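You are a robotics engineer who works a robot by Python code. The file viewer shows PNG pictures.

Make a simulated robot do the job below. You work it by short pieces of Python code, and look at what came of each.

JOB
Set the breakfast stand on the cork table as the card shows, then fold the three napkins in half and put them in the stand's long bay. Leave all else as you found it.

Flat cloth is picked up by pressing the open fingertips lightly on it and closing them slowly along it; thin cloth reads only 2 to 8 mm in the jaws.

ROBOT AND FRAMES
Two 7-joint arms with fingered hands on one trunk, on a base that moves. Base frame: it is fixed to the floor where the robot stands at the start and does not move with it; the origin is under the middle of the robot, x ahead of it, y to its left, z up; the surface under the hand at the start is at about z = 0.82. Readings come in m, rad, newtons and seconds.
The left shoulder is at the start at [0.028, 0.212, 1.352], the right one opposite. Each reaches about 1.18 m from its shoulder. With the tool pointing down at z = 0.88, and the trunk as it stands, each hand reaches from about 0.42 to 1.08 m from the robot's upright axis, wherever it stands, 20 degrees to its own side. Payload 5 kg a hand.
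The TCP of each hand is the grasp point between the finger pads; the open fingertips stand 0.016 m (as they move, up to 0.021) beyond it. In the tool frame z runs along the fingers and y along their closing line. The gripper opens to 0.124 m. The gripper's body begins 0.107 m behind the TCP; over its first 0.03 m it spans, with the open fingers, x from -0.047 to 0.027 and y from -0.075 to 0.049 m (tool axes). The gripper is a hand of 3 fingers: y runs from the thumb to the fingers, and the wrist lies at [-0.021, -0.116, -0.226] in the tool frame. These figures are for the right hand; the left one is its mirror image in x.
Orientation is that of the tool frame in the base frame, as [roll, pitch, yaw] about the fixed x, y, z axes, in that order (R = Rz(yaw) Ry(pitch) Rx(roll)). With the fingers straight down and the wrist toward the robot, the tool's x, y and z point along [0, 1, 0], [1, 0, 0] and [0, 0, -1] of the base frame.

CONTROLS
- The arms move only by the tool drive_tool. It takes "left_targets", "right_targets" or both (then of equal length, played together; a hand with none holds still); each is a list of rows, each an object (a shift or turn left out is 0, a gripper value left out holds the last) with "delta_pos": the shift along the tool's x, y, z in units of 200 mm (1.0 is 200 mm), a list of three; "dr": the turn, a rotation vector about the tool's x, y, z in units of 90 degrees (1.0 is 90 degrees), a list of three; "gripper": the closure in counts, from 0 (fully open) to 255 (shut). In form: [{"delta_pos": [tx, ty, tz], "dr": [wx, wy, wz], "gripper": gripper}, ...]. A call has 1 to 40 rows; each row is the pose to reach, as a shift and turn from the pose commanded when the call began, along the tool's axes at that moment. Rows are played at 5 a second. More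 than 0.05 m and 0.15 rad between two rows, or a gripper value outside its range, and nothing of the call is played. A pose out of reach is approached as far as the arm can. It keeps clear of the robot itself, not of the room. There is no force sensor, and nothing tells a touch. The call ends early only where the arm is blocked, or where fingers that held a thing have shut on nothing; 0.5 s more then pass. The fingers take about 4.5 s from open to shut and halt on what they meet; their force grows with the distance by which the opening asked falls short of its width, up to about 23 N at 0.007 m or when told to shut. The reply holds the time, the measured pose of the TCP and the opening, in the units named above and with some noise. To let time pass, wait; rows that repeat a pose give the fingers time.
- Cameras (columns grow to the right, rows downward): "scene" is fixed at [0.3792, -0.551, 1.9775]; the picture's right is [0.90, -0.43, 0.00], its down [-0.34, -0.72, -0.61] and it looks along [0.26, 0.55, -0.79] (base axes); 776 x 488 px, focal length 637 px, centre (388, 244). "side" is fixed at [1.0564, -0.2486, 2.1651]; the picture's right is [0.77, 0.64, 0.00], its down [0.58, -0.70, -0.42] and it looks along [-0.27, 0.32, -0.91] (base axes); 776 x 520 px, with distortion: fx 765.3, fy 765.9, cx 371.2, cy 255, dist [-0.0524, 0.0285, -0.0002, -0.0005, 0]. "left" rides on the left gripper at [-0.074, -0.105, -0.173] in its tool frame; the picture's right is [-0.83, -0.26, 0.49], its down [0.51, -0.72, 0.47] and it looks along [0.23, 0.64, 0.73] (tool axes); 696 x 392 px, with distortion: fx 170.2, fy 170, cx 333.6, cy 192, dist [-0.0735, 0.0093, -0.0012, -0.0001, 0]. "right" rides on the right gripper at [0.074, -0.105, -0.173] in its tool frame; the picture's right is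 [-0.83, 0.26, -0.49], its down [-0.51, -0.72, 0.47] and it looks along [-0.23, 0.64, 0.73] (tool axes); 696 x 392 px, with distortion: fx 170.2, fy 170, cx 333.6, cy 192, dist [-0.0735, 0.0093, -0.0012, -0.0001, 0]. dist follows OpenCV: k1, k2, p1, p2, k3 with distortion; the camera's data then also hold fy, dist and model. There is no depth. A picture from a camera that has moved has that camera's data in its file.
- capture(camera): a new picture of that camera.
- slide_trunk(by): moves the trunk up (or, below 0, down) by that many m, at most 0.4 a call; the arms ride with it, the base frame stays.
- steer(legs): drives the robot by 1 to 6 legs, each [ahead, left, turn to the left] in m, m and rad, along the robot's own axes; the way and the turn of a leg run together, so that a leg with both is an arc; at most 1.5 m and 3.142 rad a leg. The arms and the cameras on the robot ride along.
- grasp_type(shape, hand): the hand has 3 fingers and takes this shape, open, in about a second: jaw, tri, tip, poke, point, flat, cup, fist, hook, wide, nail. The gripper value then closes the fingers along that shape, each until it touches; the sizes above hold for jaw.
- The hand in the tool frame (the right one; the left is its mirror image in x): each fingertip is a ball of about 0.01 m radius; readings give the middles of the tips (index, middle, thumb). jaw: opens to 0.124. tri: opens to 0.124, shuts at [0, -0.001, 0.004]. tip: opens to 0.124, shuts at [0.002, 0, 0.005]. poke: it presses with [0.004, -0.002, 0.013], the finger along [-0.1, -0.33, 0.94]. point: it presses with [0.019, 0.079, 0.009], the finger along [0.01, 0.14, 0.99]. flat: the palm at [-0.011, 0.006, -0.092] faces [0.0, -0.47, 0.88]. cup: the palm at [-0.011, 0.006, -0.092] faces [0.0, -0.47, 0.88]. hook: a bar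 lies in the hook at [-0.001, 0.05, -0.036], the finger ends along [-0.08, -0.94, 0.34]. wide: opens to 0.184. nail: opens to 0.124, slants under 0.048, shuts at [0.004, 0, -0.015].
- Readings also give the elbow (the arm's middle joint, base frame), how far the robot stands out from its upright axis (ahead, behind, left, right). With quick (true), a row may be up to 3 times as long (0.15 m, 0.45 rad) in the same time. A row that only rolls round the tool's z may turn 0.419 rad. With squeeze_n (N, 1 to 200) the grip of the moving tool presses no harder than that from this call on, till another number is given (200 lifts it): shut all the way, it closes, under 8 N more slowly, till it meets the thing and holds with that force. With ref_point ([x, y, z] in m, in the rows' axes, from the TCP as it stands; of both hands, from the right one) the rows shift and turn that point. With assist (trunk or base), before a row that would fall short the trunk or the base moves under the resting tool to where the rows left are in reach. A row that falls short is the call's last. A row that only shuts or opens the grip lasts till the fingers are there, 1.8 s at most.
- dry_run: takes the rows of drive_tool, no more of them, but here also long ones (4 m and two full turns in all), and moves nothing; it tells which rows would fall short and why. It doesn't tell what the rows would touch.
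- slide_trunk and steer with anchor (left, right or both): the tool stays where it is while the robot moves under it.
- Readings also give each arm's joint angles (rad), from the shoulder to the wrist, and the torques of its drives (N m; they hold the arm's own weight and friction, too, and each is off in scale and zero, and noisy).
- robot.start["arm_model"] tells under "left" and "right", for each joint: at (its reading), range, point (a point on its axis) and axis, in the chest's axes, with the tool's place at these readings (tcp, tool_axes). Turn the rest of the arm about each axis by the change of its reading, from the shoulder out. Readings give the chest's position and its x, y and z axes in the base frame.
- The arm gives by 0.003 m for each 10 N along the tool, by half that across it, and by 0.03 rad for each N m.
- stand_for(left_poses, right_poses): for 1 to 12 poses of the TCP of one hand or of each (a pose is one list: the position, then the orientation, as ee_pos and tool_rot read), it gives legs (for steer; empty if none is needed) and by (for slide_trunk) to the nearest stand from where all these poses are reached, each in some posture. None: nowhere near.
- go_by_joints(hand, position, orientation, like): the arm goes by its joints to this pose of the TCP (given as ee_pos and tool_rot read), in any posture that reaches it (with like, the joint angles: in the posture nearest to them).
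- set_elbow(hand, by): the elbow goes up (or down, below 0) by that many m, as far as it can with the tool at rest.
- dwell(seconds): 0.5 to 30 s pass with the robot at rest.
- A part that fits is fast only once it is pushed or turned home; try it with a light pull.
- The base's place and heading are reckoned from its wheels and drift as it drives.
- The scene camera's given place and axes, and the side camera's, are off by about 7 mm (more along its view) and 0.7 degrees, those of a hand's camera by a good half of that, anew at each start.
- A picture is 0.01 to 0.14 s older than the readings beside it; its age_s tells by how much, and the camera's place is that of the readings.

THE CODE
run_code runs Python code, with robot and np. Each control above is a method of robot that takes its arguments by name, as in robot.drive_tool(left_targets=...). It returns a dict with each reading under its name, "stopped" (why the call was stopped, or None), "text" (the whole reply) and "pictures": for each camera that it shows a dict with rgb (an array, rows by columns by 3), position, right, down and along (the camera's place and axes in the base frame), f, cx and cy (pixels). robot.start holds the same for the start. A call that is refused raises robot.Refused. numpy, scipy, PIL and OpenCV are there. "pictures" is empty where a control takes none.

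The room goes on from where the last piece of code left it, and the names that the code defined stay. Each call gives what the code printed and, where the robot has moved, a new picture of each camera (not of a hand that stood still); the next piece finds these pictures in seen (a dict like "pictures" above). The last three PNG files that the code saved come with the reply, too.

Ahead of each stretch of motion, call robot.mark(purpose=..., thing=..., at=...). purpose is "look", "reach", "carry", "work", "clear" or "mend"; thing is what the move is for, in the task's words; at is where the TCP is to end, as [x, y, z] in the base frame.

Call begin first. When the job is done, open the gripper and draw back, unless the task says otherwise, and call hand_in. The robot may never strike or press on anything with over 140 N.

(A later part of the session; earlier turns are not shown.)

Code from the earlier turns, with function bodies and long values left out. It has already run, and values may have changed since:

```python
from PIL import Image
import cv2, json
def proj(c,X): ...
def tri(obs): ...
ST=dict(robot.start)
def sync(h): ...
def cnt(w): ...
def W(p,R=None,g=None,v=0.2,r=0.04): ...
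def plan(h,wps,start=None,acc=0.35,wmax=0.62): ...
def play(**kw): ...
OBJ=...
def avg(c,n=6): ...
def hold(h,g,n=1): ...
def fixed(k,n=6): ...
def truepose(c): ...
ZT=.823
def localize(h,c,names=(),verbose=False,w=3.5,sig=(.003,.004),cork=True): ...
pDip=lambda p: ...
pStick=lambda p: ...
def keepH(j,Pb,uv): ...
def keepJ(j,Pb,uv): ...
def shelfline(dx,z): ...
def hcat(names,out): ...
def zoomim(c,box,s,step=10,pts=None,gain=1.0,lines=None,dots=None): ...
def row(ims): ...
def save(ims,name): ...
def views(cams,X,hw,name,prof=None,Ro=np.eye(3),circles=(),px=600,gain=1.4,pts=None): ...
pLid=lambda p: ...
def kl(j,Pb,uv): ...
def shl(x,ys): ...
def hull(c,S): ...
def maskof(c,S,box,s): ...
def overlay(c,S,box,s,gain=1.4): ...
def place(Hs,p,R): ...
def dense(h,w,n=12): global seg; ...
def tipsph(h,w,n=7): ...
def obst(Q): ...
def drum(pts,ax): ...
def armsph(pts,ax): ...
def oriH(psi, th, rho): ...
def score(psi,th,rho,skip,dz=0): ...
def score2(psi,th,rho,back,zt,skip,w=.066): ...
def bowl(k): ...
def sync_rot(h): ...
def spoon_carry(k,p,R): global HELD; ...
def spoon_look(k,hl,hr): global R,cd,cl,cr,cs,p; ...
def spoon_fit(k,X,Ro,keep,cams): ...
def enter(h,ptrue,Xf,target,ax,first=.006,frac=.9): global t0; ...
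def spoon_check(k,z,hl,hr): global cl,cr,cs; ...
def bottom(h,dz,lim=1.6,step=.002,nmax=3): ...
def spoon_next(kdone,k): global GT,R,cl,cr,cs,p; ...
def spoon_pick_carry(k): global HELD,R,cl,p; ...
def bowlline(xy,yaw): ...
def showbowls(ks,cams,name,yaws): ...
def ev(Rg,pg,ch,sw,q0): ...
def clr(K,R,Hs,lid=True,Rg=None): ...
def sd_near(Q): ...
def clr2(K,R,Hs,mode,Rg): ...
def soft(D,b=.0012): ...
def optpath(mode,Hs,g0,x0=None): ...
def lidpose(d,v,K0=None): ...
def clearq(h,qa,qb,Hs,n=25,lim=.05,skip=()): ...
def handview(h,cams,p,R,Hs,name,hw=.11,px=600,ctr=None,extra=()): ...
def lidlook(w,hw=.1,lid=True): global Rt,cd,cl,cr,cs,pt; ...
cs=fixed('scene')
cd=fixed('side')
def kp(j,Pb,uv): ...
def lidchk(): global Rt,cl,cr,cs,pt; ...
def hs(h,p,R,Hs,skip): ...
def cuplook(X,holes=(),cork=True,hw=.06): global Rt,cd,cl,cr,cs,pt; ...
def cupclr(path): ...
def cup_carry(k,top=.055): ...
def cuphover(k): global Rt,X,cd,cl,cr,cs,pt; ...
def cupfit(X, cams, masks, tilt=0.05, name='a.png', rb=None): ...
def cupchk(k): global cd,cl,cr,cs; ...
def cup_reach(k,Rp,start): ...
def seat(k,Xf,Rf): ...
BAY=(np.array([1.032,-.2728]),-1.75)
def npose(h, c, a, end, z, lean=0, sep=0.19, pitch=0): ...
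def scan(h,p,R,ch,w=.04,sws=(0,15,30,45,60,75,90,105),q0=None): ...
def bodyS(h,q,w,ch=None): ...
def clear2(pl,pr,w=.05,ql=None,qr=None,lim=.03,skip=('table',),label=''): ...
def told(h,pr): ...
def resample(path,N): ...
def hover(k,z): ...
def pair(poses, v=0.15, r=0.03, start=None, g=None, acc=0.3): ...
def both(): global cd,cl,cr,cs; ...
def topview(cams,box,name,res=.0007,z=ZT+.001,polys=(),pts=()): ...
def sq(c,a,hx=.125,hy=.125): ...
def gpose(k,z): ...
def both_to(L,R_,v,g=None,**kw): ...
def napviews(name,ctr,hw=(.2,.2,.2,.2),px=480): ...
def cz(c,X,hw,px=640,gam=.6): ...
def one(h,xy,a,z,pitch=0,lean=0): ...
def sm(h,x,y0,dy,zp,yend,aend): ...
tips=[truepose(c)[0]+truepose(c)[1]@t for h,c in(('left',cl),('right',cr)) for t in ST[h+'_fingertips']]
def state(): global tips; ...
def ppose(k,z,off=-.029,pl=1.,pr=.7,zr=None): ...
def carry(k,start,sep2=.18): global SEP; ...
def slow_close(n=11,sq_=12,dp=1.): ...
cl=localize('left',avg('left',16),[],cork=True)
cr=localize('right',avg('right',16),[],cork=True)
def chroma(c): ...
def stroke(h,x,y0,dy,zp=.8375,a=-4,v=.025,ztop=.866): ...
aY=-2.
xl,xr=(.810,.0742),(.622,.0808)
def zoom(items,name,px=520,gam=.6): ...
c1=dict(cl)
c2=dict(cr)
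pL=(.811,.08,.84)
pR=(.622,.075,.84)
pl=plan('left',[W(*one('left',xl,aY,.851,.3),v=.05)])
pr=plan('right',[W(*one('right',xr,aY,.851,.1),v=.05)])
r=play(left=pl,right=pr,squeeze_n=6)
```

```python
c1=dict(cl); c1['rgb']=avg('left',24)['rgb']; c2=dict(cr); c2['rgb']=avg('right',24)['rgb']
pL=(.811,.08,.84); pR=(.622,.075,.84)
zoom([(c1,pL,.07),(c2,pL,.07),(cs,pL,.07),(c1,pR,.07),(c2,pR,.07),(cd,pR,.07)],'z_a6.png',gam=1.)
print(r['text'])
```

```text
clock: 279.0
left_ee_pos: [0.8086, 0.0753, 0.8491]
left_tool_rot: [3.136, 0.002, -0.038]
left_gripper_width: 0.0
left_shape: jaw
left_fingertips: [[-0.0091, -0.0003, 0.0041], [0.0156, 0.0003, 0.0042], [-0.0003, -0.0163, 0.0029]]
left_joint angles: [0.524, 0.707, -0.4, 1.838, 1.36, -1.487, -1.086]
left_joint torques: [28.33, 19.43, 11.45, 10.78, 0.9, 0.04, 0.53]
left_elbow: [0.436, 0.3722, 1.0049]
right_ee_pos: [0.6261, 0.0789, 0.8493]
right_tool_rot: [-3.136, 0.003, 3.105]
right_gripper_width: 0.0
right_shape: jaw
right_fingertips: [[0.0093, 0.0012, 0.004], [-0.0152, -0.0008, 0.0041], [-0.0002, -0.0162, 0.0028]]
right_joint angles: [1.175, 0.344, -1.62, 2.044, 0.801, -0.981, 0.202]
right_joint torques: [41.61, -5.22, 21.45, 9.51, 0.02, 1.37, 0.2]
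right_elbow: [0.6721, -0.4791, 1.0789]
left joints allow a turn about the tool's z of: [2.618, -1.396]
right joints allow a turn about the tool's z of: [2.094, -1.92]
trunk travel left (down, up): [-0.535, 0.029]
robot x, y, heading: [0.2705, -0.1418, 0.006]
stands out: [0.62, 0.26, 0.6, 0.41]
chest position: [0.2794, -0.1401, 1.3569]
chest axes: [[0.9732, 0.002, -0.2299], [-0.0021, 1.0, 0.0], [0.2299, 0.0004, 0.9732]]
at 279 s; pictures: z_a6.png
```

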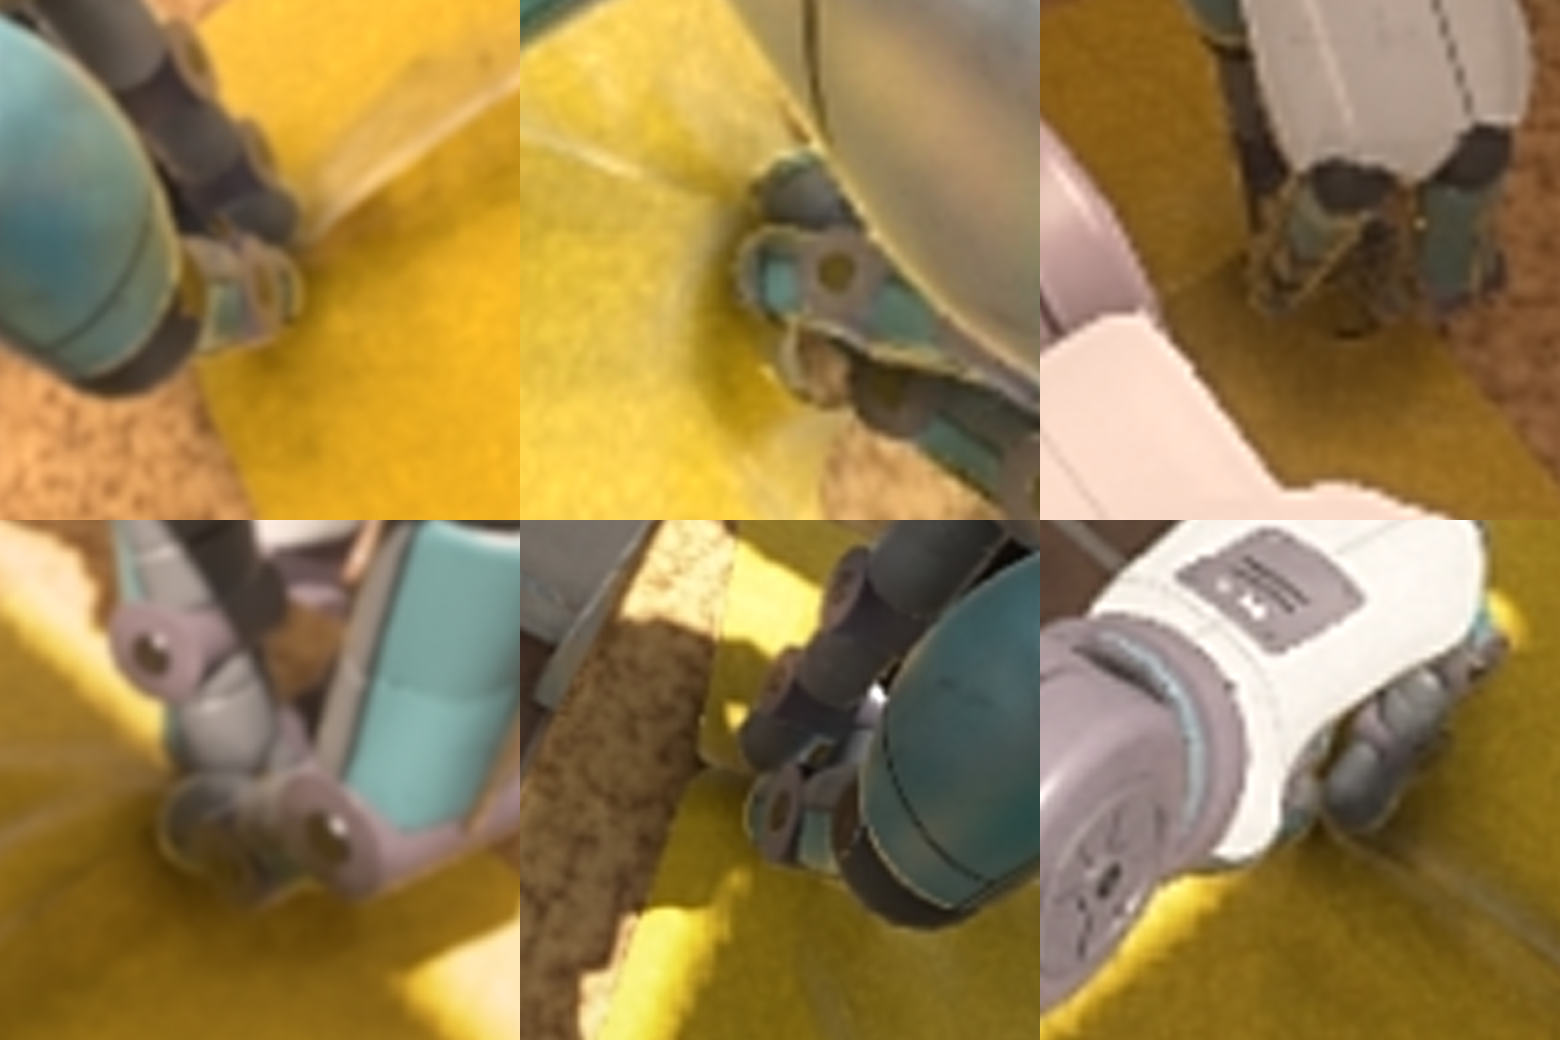

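```python
robot.mark(purpose='work',thing='yellow napkin',at=[.807,.075,.89])
pl=plan('left',[W(*one('left',(.807,.0745),aY,.89,.3),v=.05)]); pr=plan('right',[W(*one('right',(.626,.0805),aY,.89,.1),v=.05)])
r=play(left=pl,right=pr)
if r['stopped']: sync('left'); sync('right')
state()
topview([cl,cr,cs,cd],(.56,.87,-.09,.24),'tv_a7.png',res=.0008,pts=tips)
napviews('nv_a7.png',(.715,.08,ZT+.02))
```

```text
left pos [0.8059 0.0758 0.888 ] err mm [0.2 0.  0. ] rot err [-0.     0.002 -0.003] w 0.0 elbow [0.443, 0.381, 1.0149] q [0.55, 0.73, -0.382, 1.892, 1.391, -1.524, -1.026] t 280.5
right pos [0.6297 0.0779 0.8888] err mm [ 0.  -0.6  0.5] rot err [-0.002 -0.002 -0.002] w 0.0 elbow [0.684, -0.479, 1.0958] q [1.215, 0.344, -1.581, 2.089, 0.852, -1.03, 0.22] t 280.5
left [1.3 1.8 2.8] [[-0.0091, -0.0003, 0.0041], [0.0156, 0.0003, 0.0042], [-0.0003, -0.0163, 0.0029]]
right [-0.6  1.1 -2.1] [[0.0093, 0.0012, 0.004], [-0.0152, -0.0008, 0.0041], [-0.0002, -0.0162, 0.0028]]
left e [ 0.0015 -0.0019  0.0018 -0.0031 -0.0055  0.0029] holes 0 [] cork 69 0.13
right e [-0.0044  0.0016  0.0014  0.0034  0.0017 -0.0028] holes 0 [] cork 30 0.14
left true [0.8076 0.0747 0.8898] true-cmd [ 0.0019 -0.0011  0.0018]
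right true [0.6266 0.0794 0.8899] true-cmd [-0.0031  0.0009  0.0016]
[[0.7986 0.0753 0.8856]
 [0.8232 0.0738 0.8857]
 [0.8079 0.091  0.8868]
 [0.6173 0.081  0.8859]
 [0.6417 0.078  0.8858]
 [0.6261 0.0632 0.8872]]
at 281 s; pictures: scene, right, left, side, tv_a7.png, nv_a7.png
```

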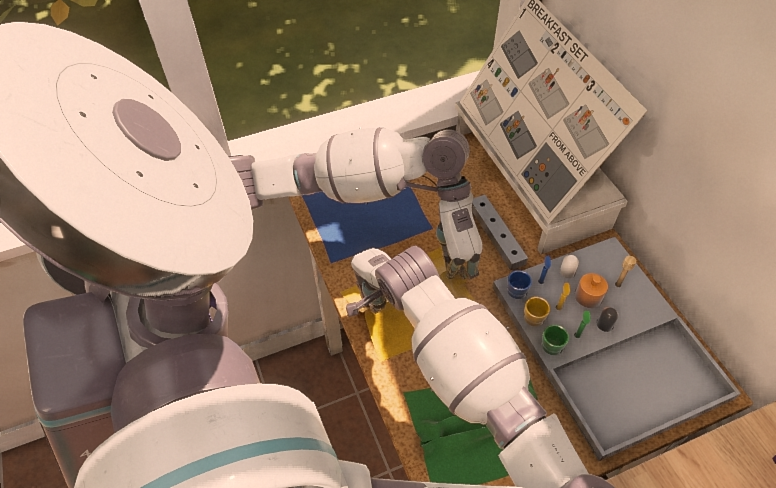

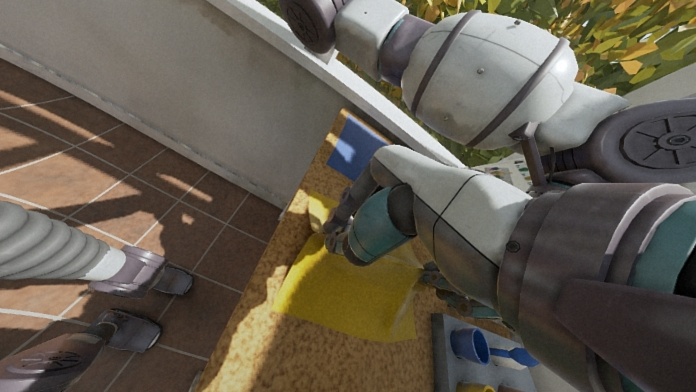

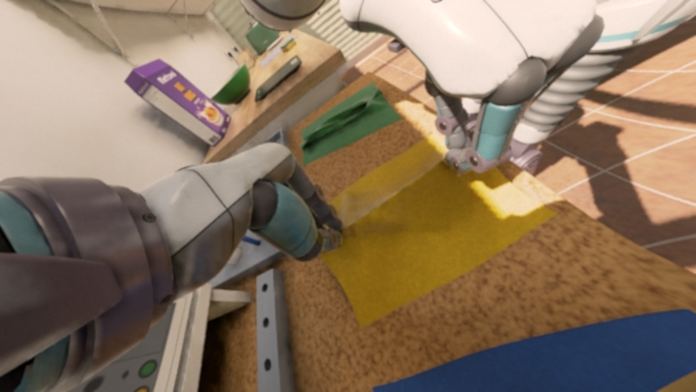

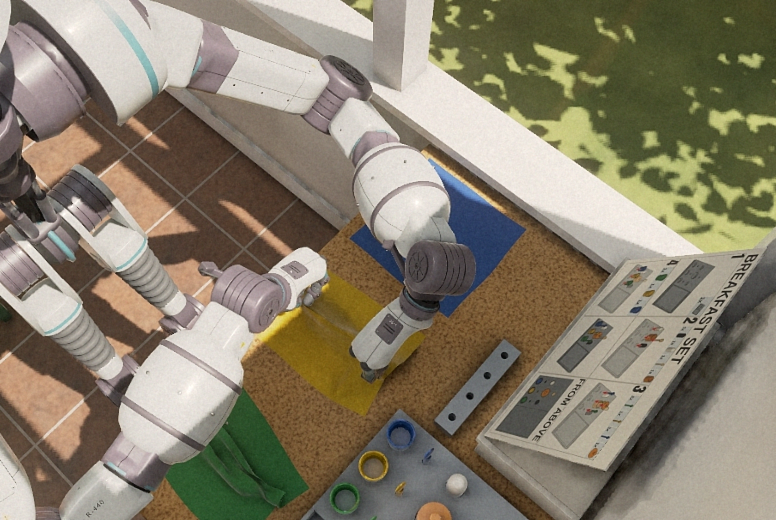

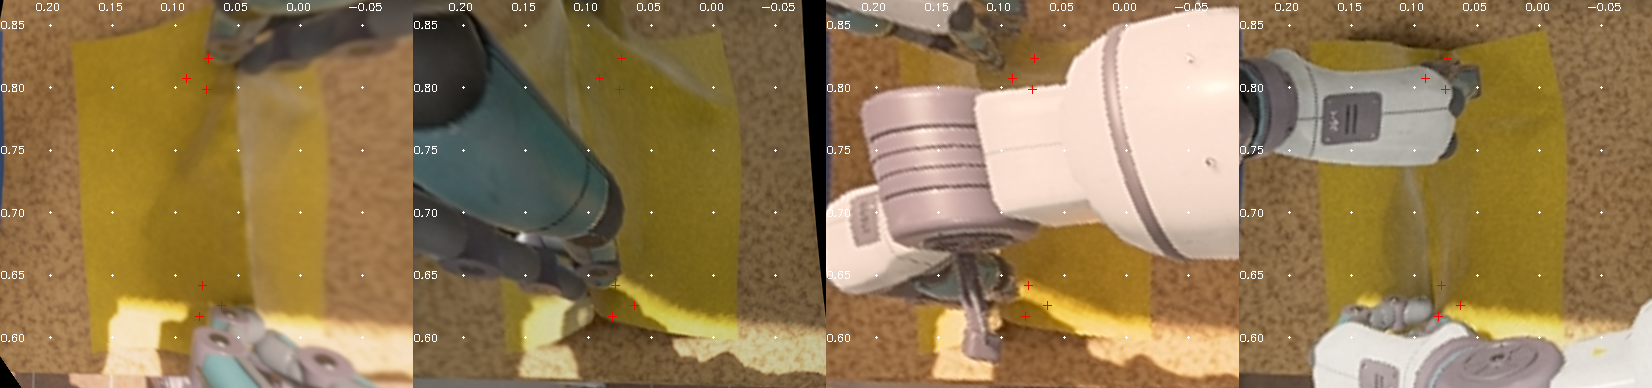

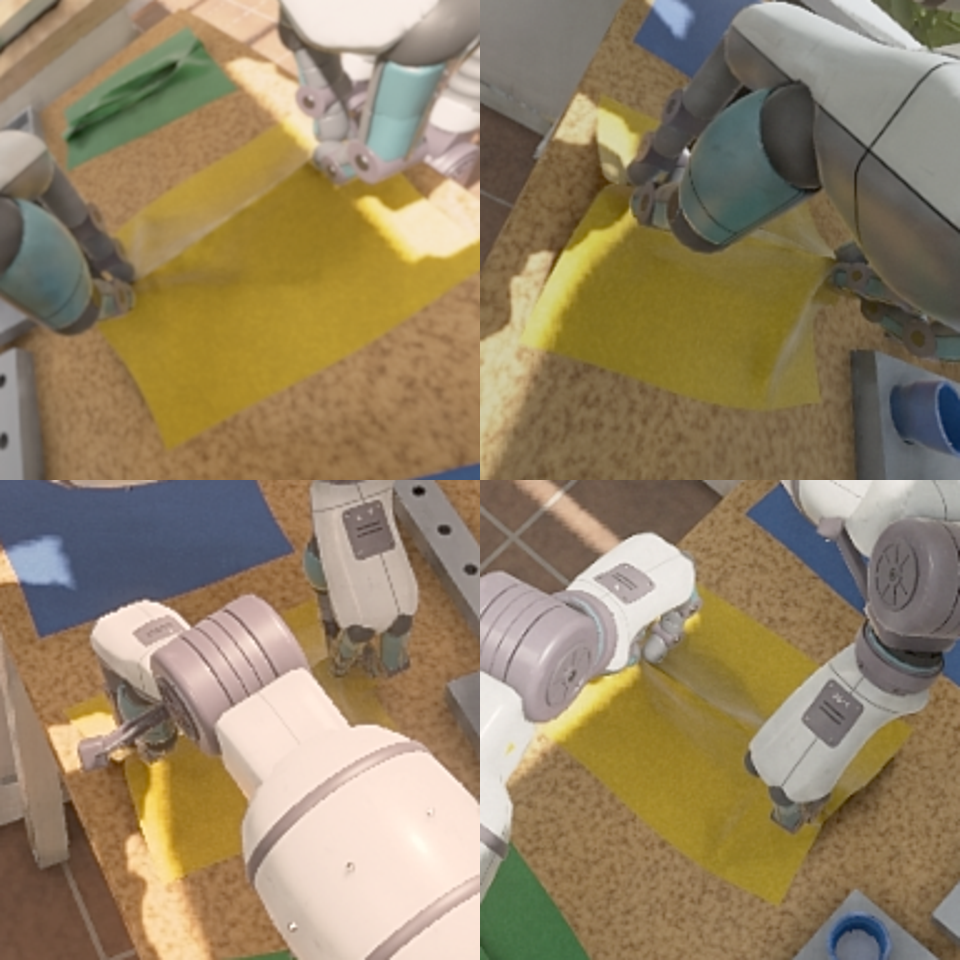

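```python
SEP=.18
robot.mark(purpose='work',thing='yellow napkin',at=[.815,.055,1.01])
pl,pr=pair([(np.array([.7165,.0775]),-4,.94,0,0),(np.array([.725,.06]),-6,1.01,1,0)],v=.08)
clear2(pl,pr,w=.0)
r=play(left=pl,right=pr)
if r['stopped']: sync('left'); sync('right')
cl=localize('left',avg('left',8),[],cork=True); cr=localize('right',avg('right',8),[],cork=True); cs=fixed('scene'); cd=fixed('side')
napviews('nv_a8.png',(.725,.06,.94))
```

```text
rows 9 | l sw 46..50 end 46 lim 0.33(j6) | r sw 68..69 end 69 lim 0.30(j4) []
left pos [0.8129 0.0516 1.0074] err mm [-0.3 -0.3 -0.6] rot err [-0.001  0.004  0.001] w 0.0 elbow [0.5042, 0.375, 1.041] q [0.73, 0.712, -0.377, 1.981, 1.487, -1.679, -0.885] t 282.9
right pos [0.6396 0.0673 1.0087] err mm [ 0.4 -0.1  0.4] rot err [-0.006 -0.001  0.   ] w 0.0 elbow [0.7181, -0.4791, 1.154] q [1.354, 0.346, -1.457, 2.215, 0.981, -1.18, 0.363] t 282.9
left e [ 0.0014 -0.002   0.0016  0.0004 -0.0038  0.0034] holes 0 [] cork 40 0.09
right e [-0.0035  0.0014  0.0011  0.0033  0.0026 -0.0037] holes 0 [] cork 54 0.07
at 288 s; pictures: scene, right, left, side, nv_a8.png
```

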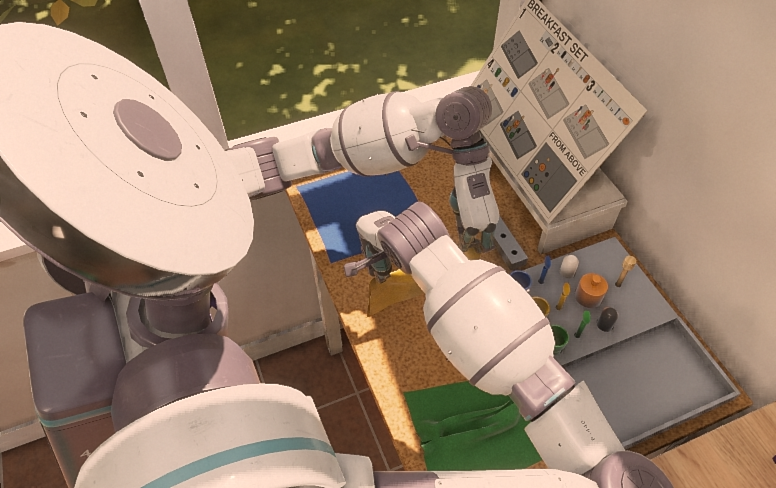

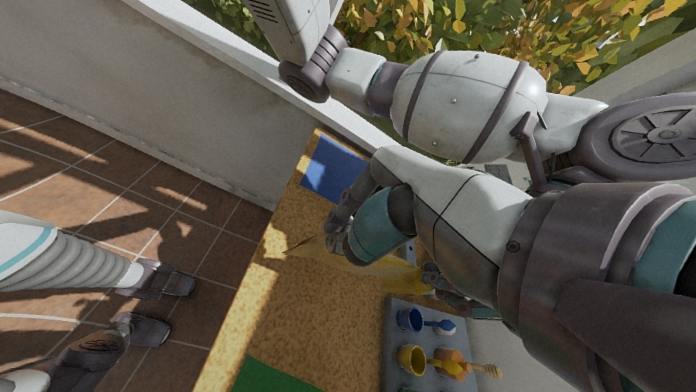

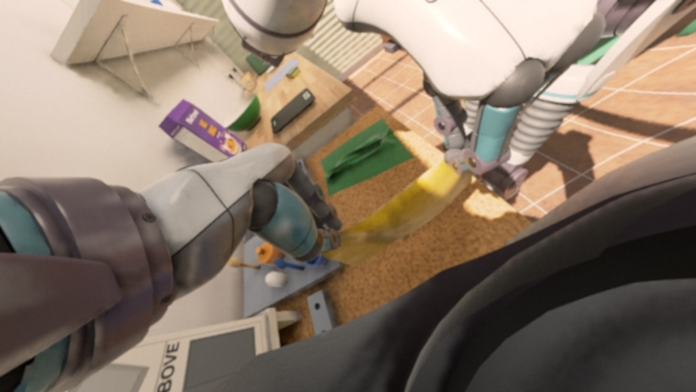

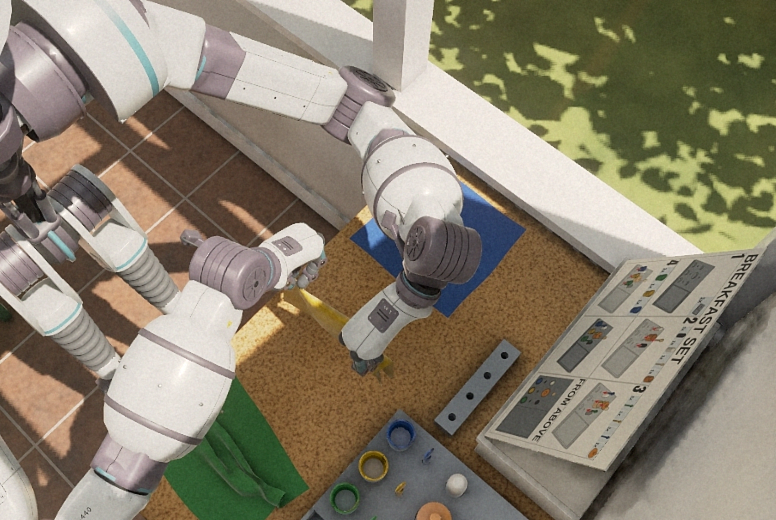

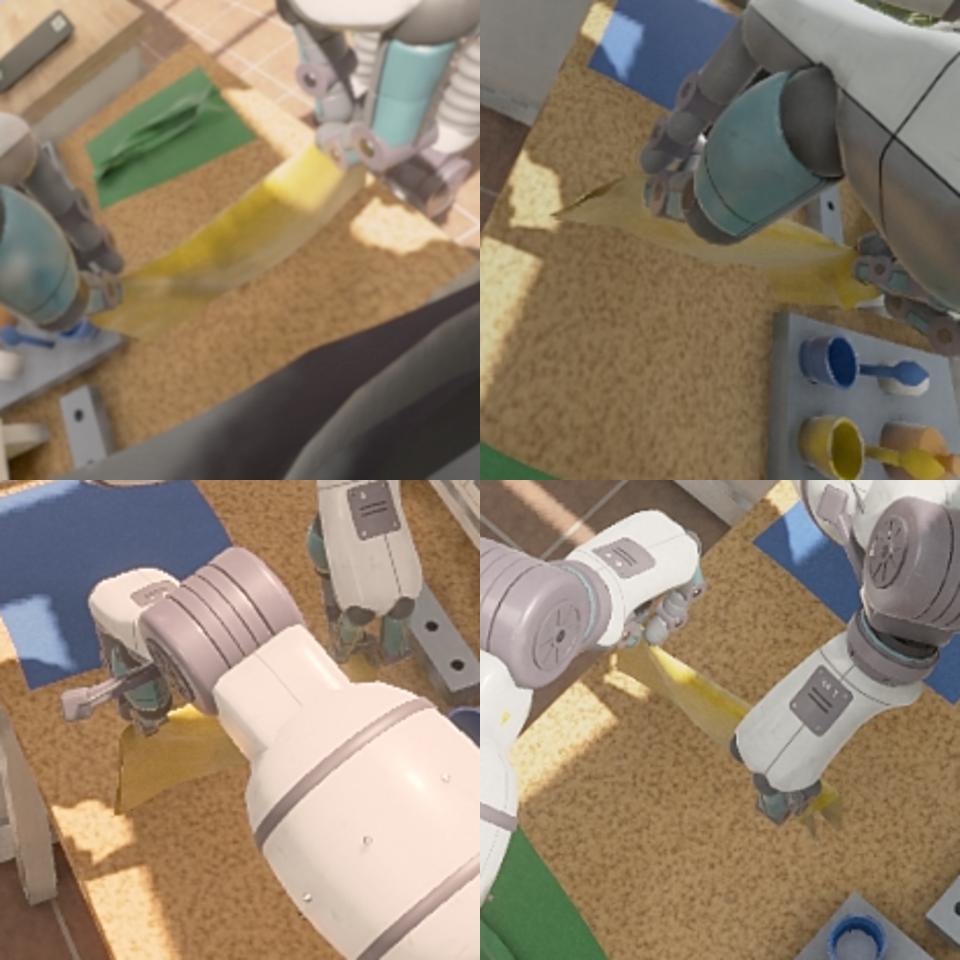

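```python
print(tri([(cr,(283,251.5)),(cs,(369,315))]))
for h,c in(('left',cl),('right',cr)):
    T=np.array([truepose(c)[0]+truepose(c)[1]@t for t in ST[h+'_fingertips']]); print(h,T.round(4),ST[h+'_gripper_width'])
zoom([(cs,(.62,.06,.93),.12),(cd,(.62,.06,.93),.12),(cr,(.62,.06,.93),.12),(cl,(.83,.06,.93),.12),(cd,(.83,.06,.93),.12),(cr,(.83,.06,.93),.12)],'z_a9.png',gam=.9)
print(OBJ, BAY)
```

```text
(array([0.6077, 0.0575, 0.8771]), array([ 0.7681,  0.3227, -0.8829,  0.3562]))
left [[0.8058 0.0515 1.0047]
 [0.8303 0.0484 1.005 ]
 [0.8162 0.0665 1.006 ]] 0.0
right [[0.6275 0.0705 1.0052]
 [0.6516 0.0659 1.0051]
 [0.6351 0.0522 1.0065]] 0.0
{'pep': [np.float64(1.0401472450559317), np.float64(-0.1424701264286125), 0.016, 0.899], 'salt': [np.float64(1.0443794706592235), np.float64(-0.002935843957674142), 0.016, 0.899], 'dipH': [np.float64(1.1219738632772358), np.float64(-0.07492192982448738), 0.006, 0.92], 'jar': [np.float64(1.0492530856588758), np.float64(-0.0728108772871552), 0.0285, 0.893], 'spG': [np.float64(0.975179570460579), np.float64(-0.1407286917440805), 0.011, 0.937], 'spY': [np.float64(0.9772910164847534), np.float64(-0.07082161905818384), 0.011, 0.937], 'spB': [np.float64(0.9794125231782101), np.float64(-0.0011102985940097327), 0.011, 0.937], 'knob': [np.float64(1.0492530856588758), np.float64(-0.0728108772871552), 0.009, 0.915], 'cupG': [np.float64(0.9173907409171032), np.float64(-0.13898012913636162), 0.0245, 0.8875], 'cupY': [np.float64(0.919556692318358), np.float64(-0.06915925255022842), 0.0245, 0.8875], 'cupB': [np.float64(0.9216992856585218), np.float64(0.0006975970132572387), 0.0245, 0.8875]} (array([ 1.032 , -0.2728]), -1.75)
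at 288 s; pictures: z_a9.png
```

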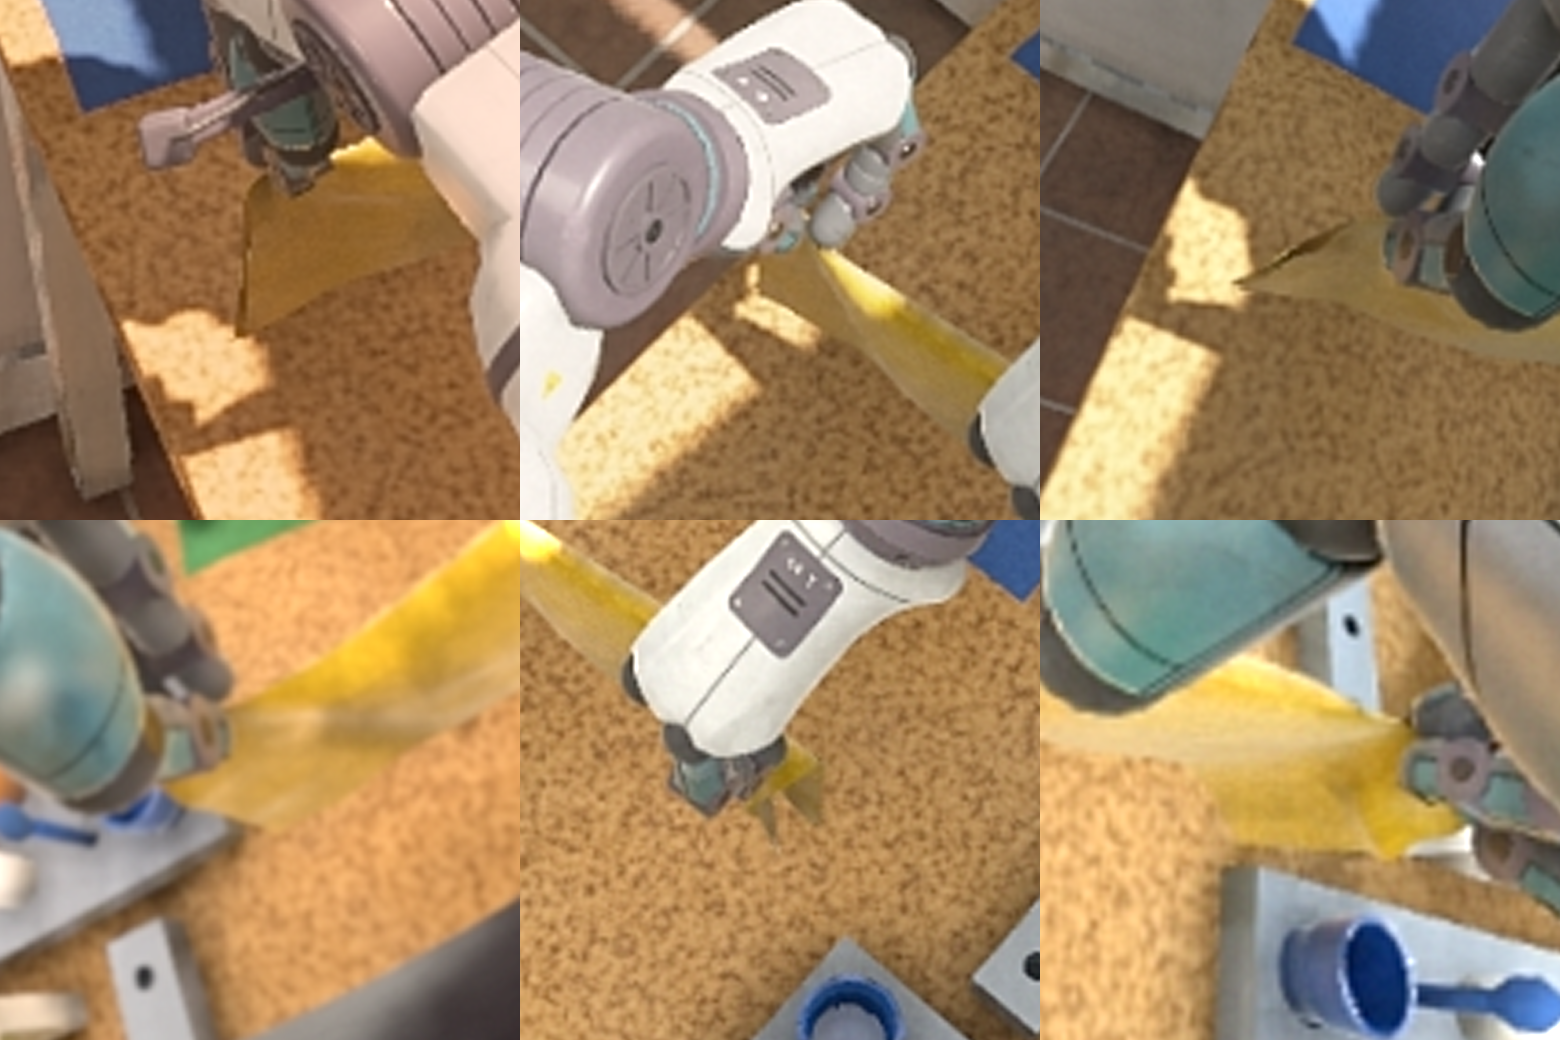

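```python
aB=-6.9; B0=BAY[0]+[-.006,0]
P1=[(np.array([.745,-.08]),aB,1.025,2,0),(np.array([.79,-.235]),aB,1.025,5,0),(B0+[-.02,.045],aB,1.01,10,0),(B0+[0,.072],aB,.985,10,0)]
pl,pr=pair(P1,v=[.15,.15,.15,.06],r=[.06,.06,.02,0])
ql,qr=clear2(pl,pr,w=.0,lim=.05)
P2=[(B0+[0,.070],aB,.967,10,0),(B0+[0,.025],aB,.935,10,2),(B0+[0,-.052],aB,.856,10,6)]
pl2,pr2=pair(P2,v=.06,r=.01,start=(pl[-1][:2],pr[-1][:2]))
ql2,qr2=clear2(pl2,pr2,w=.0,ql=ql,qr=qr,lim=.05)
clear2(pl2[-1:],pr2[-1:],w=.025,ql=ql2,qr=qr2,lim=.05)
print(np.round([p[0] for p in pl],3))
```

```text
rows 23 | l sw 36..46 end 36 lim 0.33(j6) | r sw 70..82 end 79 lim 0.14(j4) [('rhand:spG', 0.046, 22)]
 rows 17 | l sw 29..36 end 29 lim 0.27(j2) | r sw 79..84 end 84 lim 0.83(j4) [('lhand:counter', 0.007, 16), ('rhand:spG', 0.036, 2)]
 rows 1 | l sw 29..29 end 29 lim 0.27(j2) | r sw 84..84 end 84 lim 0.95(j4) [('lhand:counter', 0.001, 0), ('rhand:counter', 0.045, 0)]
[[ 0.814  0.046  1.009]
 [ 0.817  0.028  1.01 ]
 [ 0.82   0.001  1.013]
 [ 0.824 -0.027  1.016]
 [ 0.829 -0.056  1.019]
 [ 0.834 -0.084  1.021]
 [ 0.84  -0.112  1.022]
 [ 0.848 -0.14   1.023]
 [ 0.856 -0.168  1.023]
 [ 0.864 -0.196  1.023]
 [ 0.879 -0.221  1.022]
 [ 0.902 -0.237  1.021]
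 [ 0.931 -0.243  1.019]
 [ 0.959 -0.242  1.017]
 [ 0.988 -0.241  1.015]
 [ 1.017 -0.24   1.013]
 [ 1.046 -0.239  1.011]
 [ 1.074 -0.238  1.009]
 [ 1.091 -0.235  1.006]
 [ 1.099 -0.229  1.   ]
 [ 1.105 -0.222  0.994]
 [ 1.111 -0.214  0.987]
 [ 1.114 -0.21   0.983]]
at 288 s; pictures: none, as the robot has not moved
```

```python
for dy,pi in((-.052,6),(-.052,12),(-.046,6),(-.046,12),(-.046,18)):
    P2=[(B0+[0,.070],aB,.967,10,0),(B0+[0,.025],aB,.935,10,2),(B0+[0,dy],aB,.856,10,pi)]
    pl2,pr2=pair(P2,v=.06,r=.01,start=(pl[-1][:2],pr[-1][:2]))
    ql2,qr2=clear2(pl2,pr2,w=.0,ql=ql,qr=qr,lim=.04,label=str((dy,pi)))
    clear2(pl2[-1:],pr2[-1:],w=.02,ql=ql2,qr=qr2,lim=.04)
```

```text
(-0.052, 6) rows 17 | l sw 29..36 end 29 lim 0.27(j2) | r sw 79..84 end 84 lim 0.83(j4) [('lhand:counter', 0.007, 16), ('rhand:spG', 0.036, 2)]
 rows 1 | l sw 29..29 end 29 lim 0.27(j2) | r sw 84..84 end 84 lim 0.95(j4) [('lhand:counter', 0.002, 0)]
(-0.052, 12) rows 17 | l sw 26..36 end 26 lim 0.28(j2) | r sw 79..85 end 85 lim 0.83(j4) [('lhand:counter', 0.012, 16), ('rhand:spG', 0.036, 2)]
 rows 1 | l sw 26..26 end 26 lim 0.28(j2) | r sw 85..85 end 85 lim 0.94(j4) [('lhand:counter', 0.007, 0)]
(-0.046, 6) rows 16 | l sw 30..36 end 30 lim 0.28(j2) | r sw 79..84 end 84 lim 0.83(j4) [('lhand:counter', 0.013, 15), ('rhand:spG', 0.037, 1)]
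 rows 1 | l sw 30..30 end 30 lim 0.28(j2) | r sw 84..84 end 84 lim 0.95(j4) [('lhand:counter', 0.008, 0)]
(-0.046, 12) rows 16 | l sw 26..36 end 26 lim 0.29(j2) | r sw 79..85 end 85 lim 0.83(j4) [('lhand:counter', 0.018, 15), ('rhand:spG', 0.037, 1)]
 rows 1 | l sw 26..26 end 26 lim 0.29(j2) | r sw 85..85 end 85 lim 0.94(j4) [('lhand:counter', 0.013, 0)]
(-0.046, 18) rows 16 | l sw 23..36 end 23 lim 0.29(j2) | r sw 79..86 end 86 lim 0.83(j4) [('lhand:counter', 0.023, 15), ('larm:spY', 0.026, 15), ('larm:spG', 0.031, 15), ('rhand:spG', 0.037, 1)]
 rows 1 | l sw 23..23 end 23 lim 0.29(j2) | r sw 86..86 end 86 lim 0.90(j6) [('lhand:counter', 0.019, 0), ('larm:spY', 0.026, 0), ('larm:spG', 0.031, 0)]
at 288 s; pictures: none, as the robot has not moved
```

```python
robot.mark(purpose='carry',thing='yellow napkin',at=[1.115,-.33,.856])
r=play(left=pl,right=pr)
if r['stopped']: sync('left'); sync('right')
cl=localize('left',avg('left',8),[],cork=True); cr=localize('right',avg('right',8),[],cork=True); cs=fixed('scene'); cd=fixed('side')
napviews('nv_b1.png',(1.03,-.23,.89))
```

```text
left pos [ 1.1137 -0.2101  0.9833] err mm [-0.3  0.2  0.3] rot err [-0.001  0.001  0.   ] w 0.0 elbow [0.723, 0.1088, 1.131] q [1.269, 0.127, -0.733, 1.012, 1.225, -1.398, -1.199] t 293.0
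right pos [ 0.9402 -0.1922  0.9833] err mm [-0.2 -0.2  0. ] rot err [-0.002  0.    -0.002] w 0.0 elbow [0.6559, -0.6429, 1.214] q [1.414, 0.726, -1.328, 1.691, 1.634, -1.033, -0.616] t 293.0
left e [ 0.0002 -0.0021  0.003   0.0006 -0.0033 -0.0011] holes 0 [] cork 5 0.34
right e [-0.005   0.0036  0.0009  0.0023  0.003  -0.0071] holes 0 [] cork 76 0.12
at 296 s; pictures: scene, right, left, side, nv_b1.png
```

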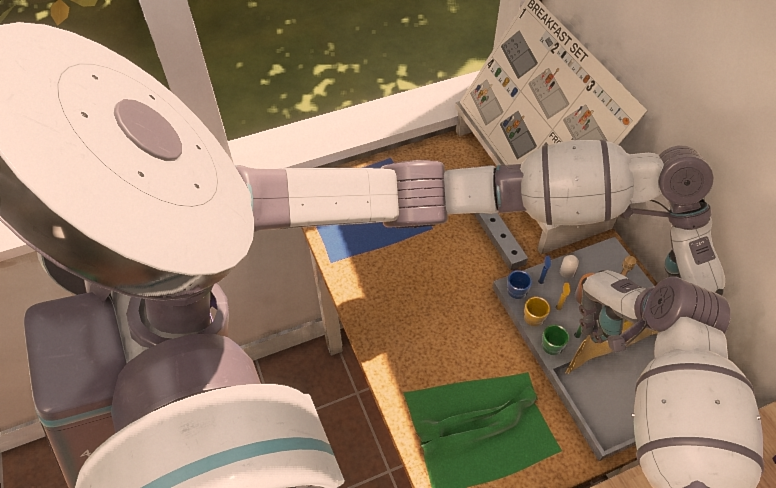

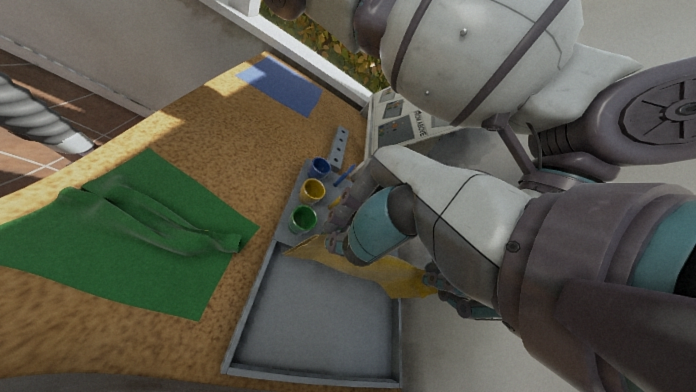

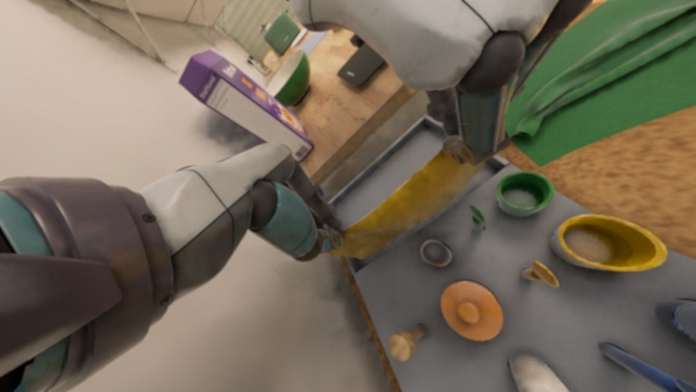

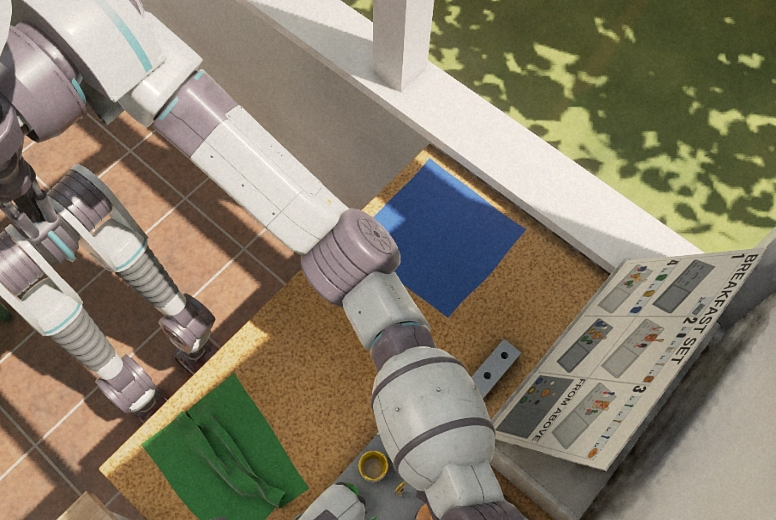

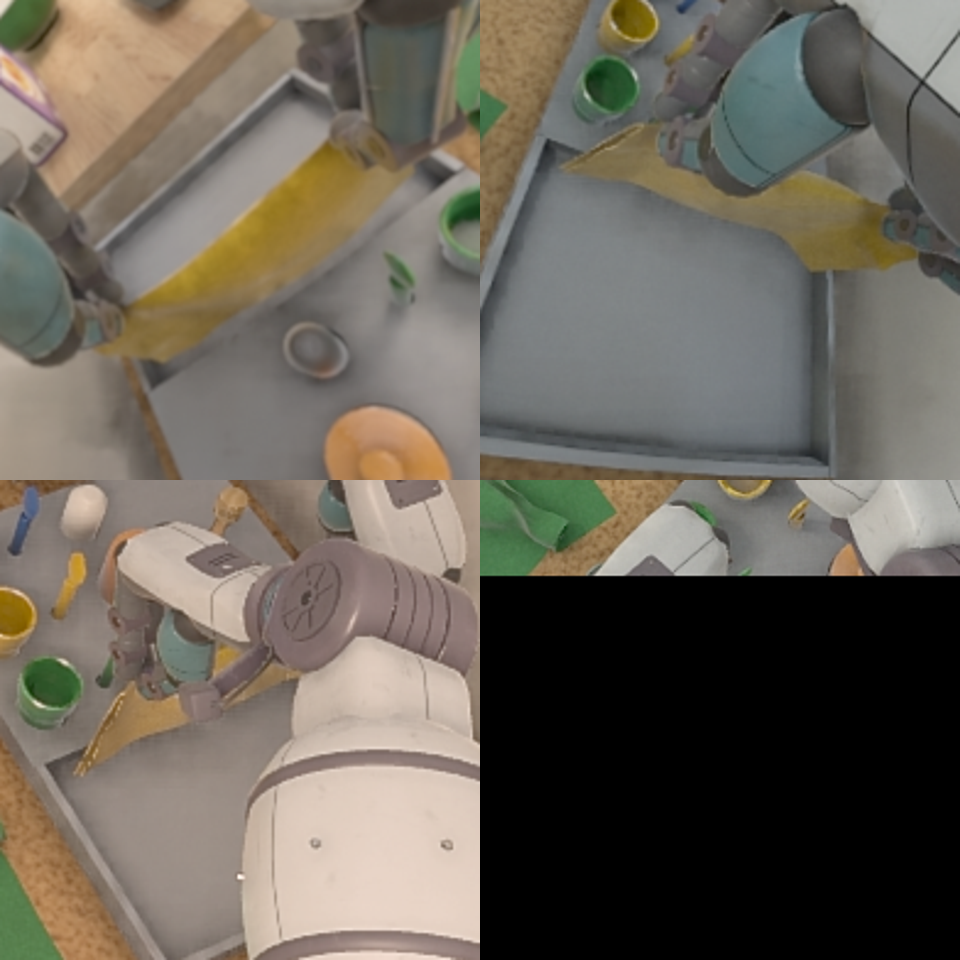

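```python
print(tri([(cr,(284,252)),(cs,(566,375))]))
bayP=[(0.889,-0.183),(1.182,-0.191),(1.173,-0.364),(0.884,-0.354)]
topview([cl,cr,cs],(.86,1.21,-.40,-.13),'tv_b2.png',res=.0006,z=.85,polys=[bayP])
```

```text
(array([ 0.9108, -0.1978,  0.8372]), array([-0.1973,  1.7106, -1.0751, -1.4719]))
at 296 s; pictures: tv_b2.png
```

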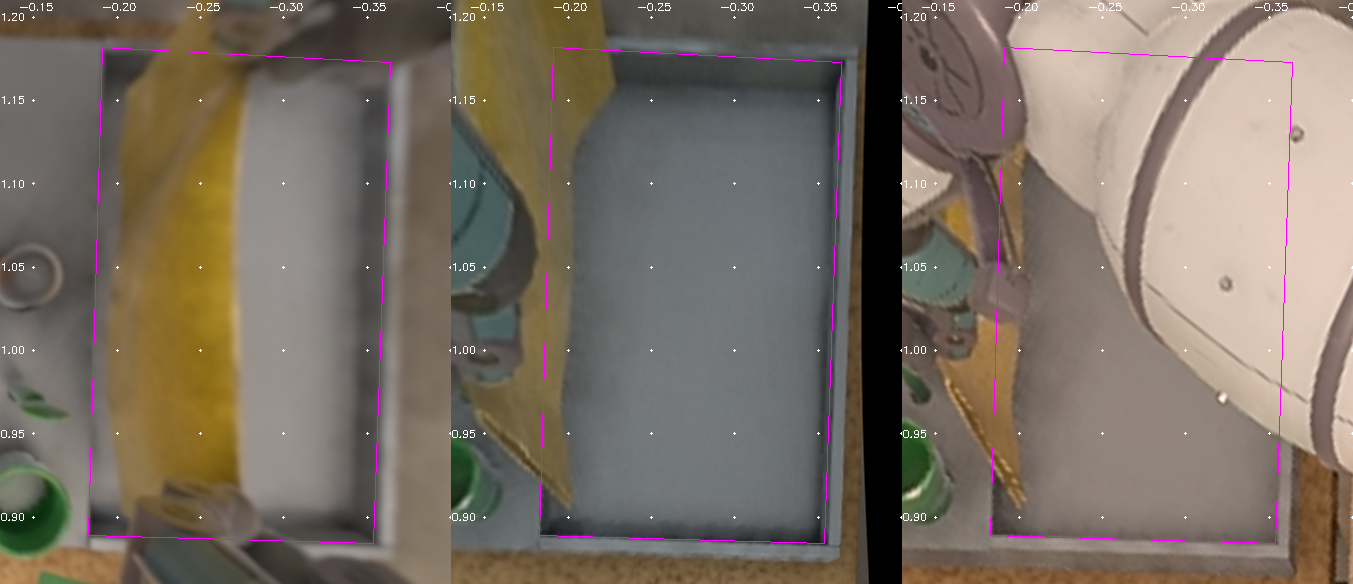

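```python
P2=[(B0+[0,.068],aB,.966,10,0),(B0+[0,.040],aB,.948,10,1),(B0+[0,-.005],aB,.908,10,5),(B0+[0,-.048],aB,.858,10,10)]
pl2,pr2=pair(P2,v=.055,r=.012)
clear2(pl2,pr2,w=.0,lim=.04)
r=play(left=pl2,right=pr2)
if r['stopped']: sync('left'); sync('right')
cl=localize('left',avg('left',8),[],cork=True); cr=localize('right',avg('right',8),[],cork=True); cs=fixed('scene'); cd=fixed('side')
napviews('nv_b3.png',(1.03,-.27,.85))
topview([cl,cr,cs],(.86,1.21,-.40,-.13),'tv_b3.png',res=.0006,z=.836,polys=[bayP])
```

```text
rows 17 | l sw 30..39 end 30 lim 0.30(j2) | r sw 78..84 end 84 lim 0.83(j4) [('lhand:counter', 0.014, 16), ('rhand:spG', 0.037, 2)]
left pos [ 1.114  -0.3297  0.8565] err mm [-0.   0.6  0.5] rot err [ 0.003 -0.     0.   ] w 0.0 elbow [0.7211, 0.0128, 1.1319] q [1.274, -0.066, -0.883, 0.581, 1.491, -1.086, -1.478] t 299.8
right pos [ 0.9404 -0.3117  0.8565] err mm [0.  0.3 0.2] rot err [ 0.002 -0.    -0.001] w 0.0 elbow [0.6209, -0.6679, 1.1888] q [1.316, 0.796, -1.4, 1.569, 1.569, -1.037, -0.792] t 299.8
right e [-0.0055  0.0046  0.0014  0.0031  0.0033 -0.0074] holes 0 [] cork 72 0.11
at 300 s; pictures: scene, right, left, side, nv_b3.png, tv_b3.png
```

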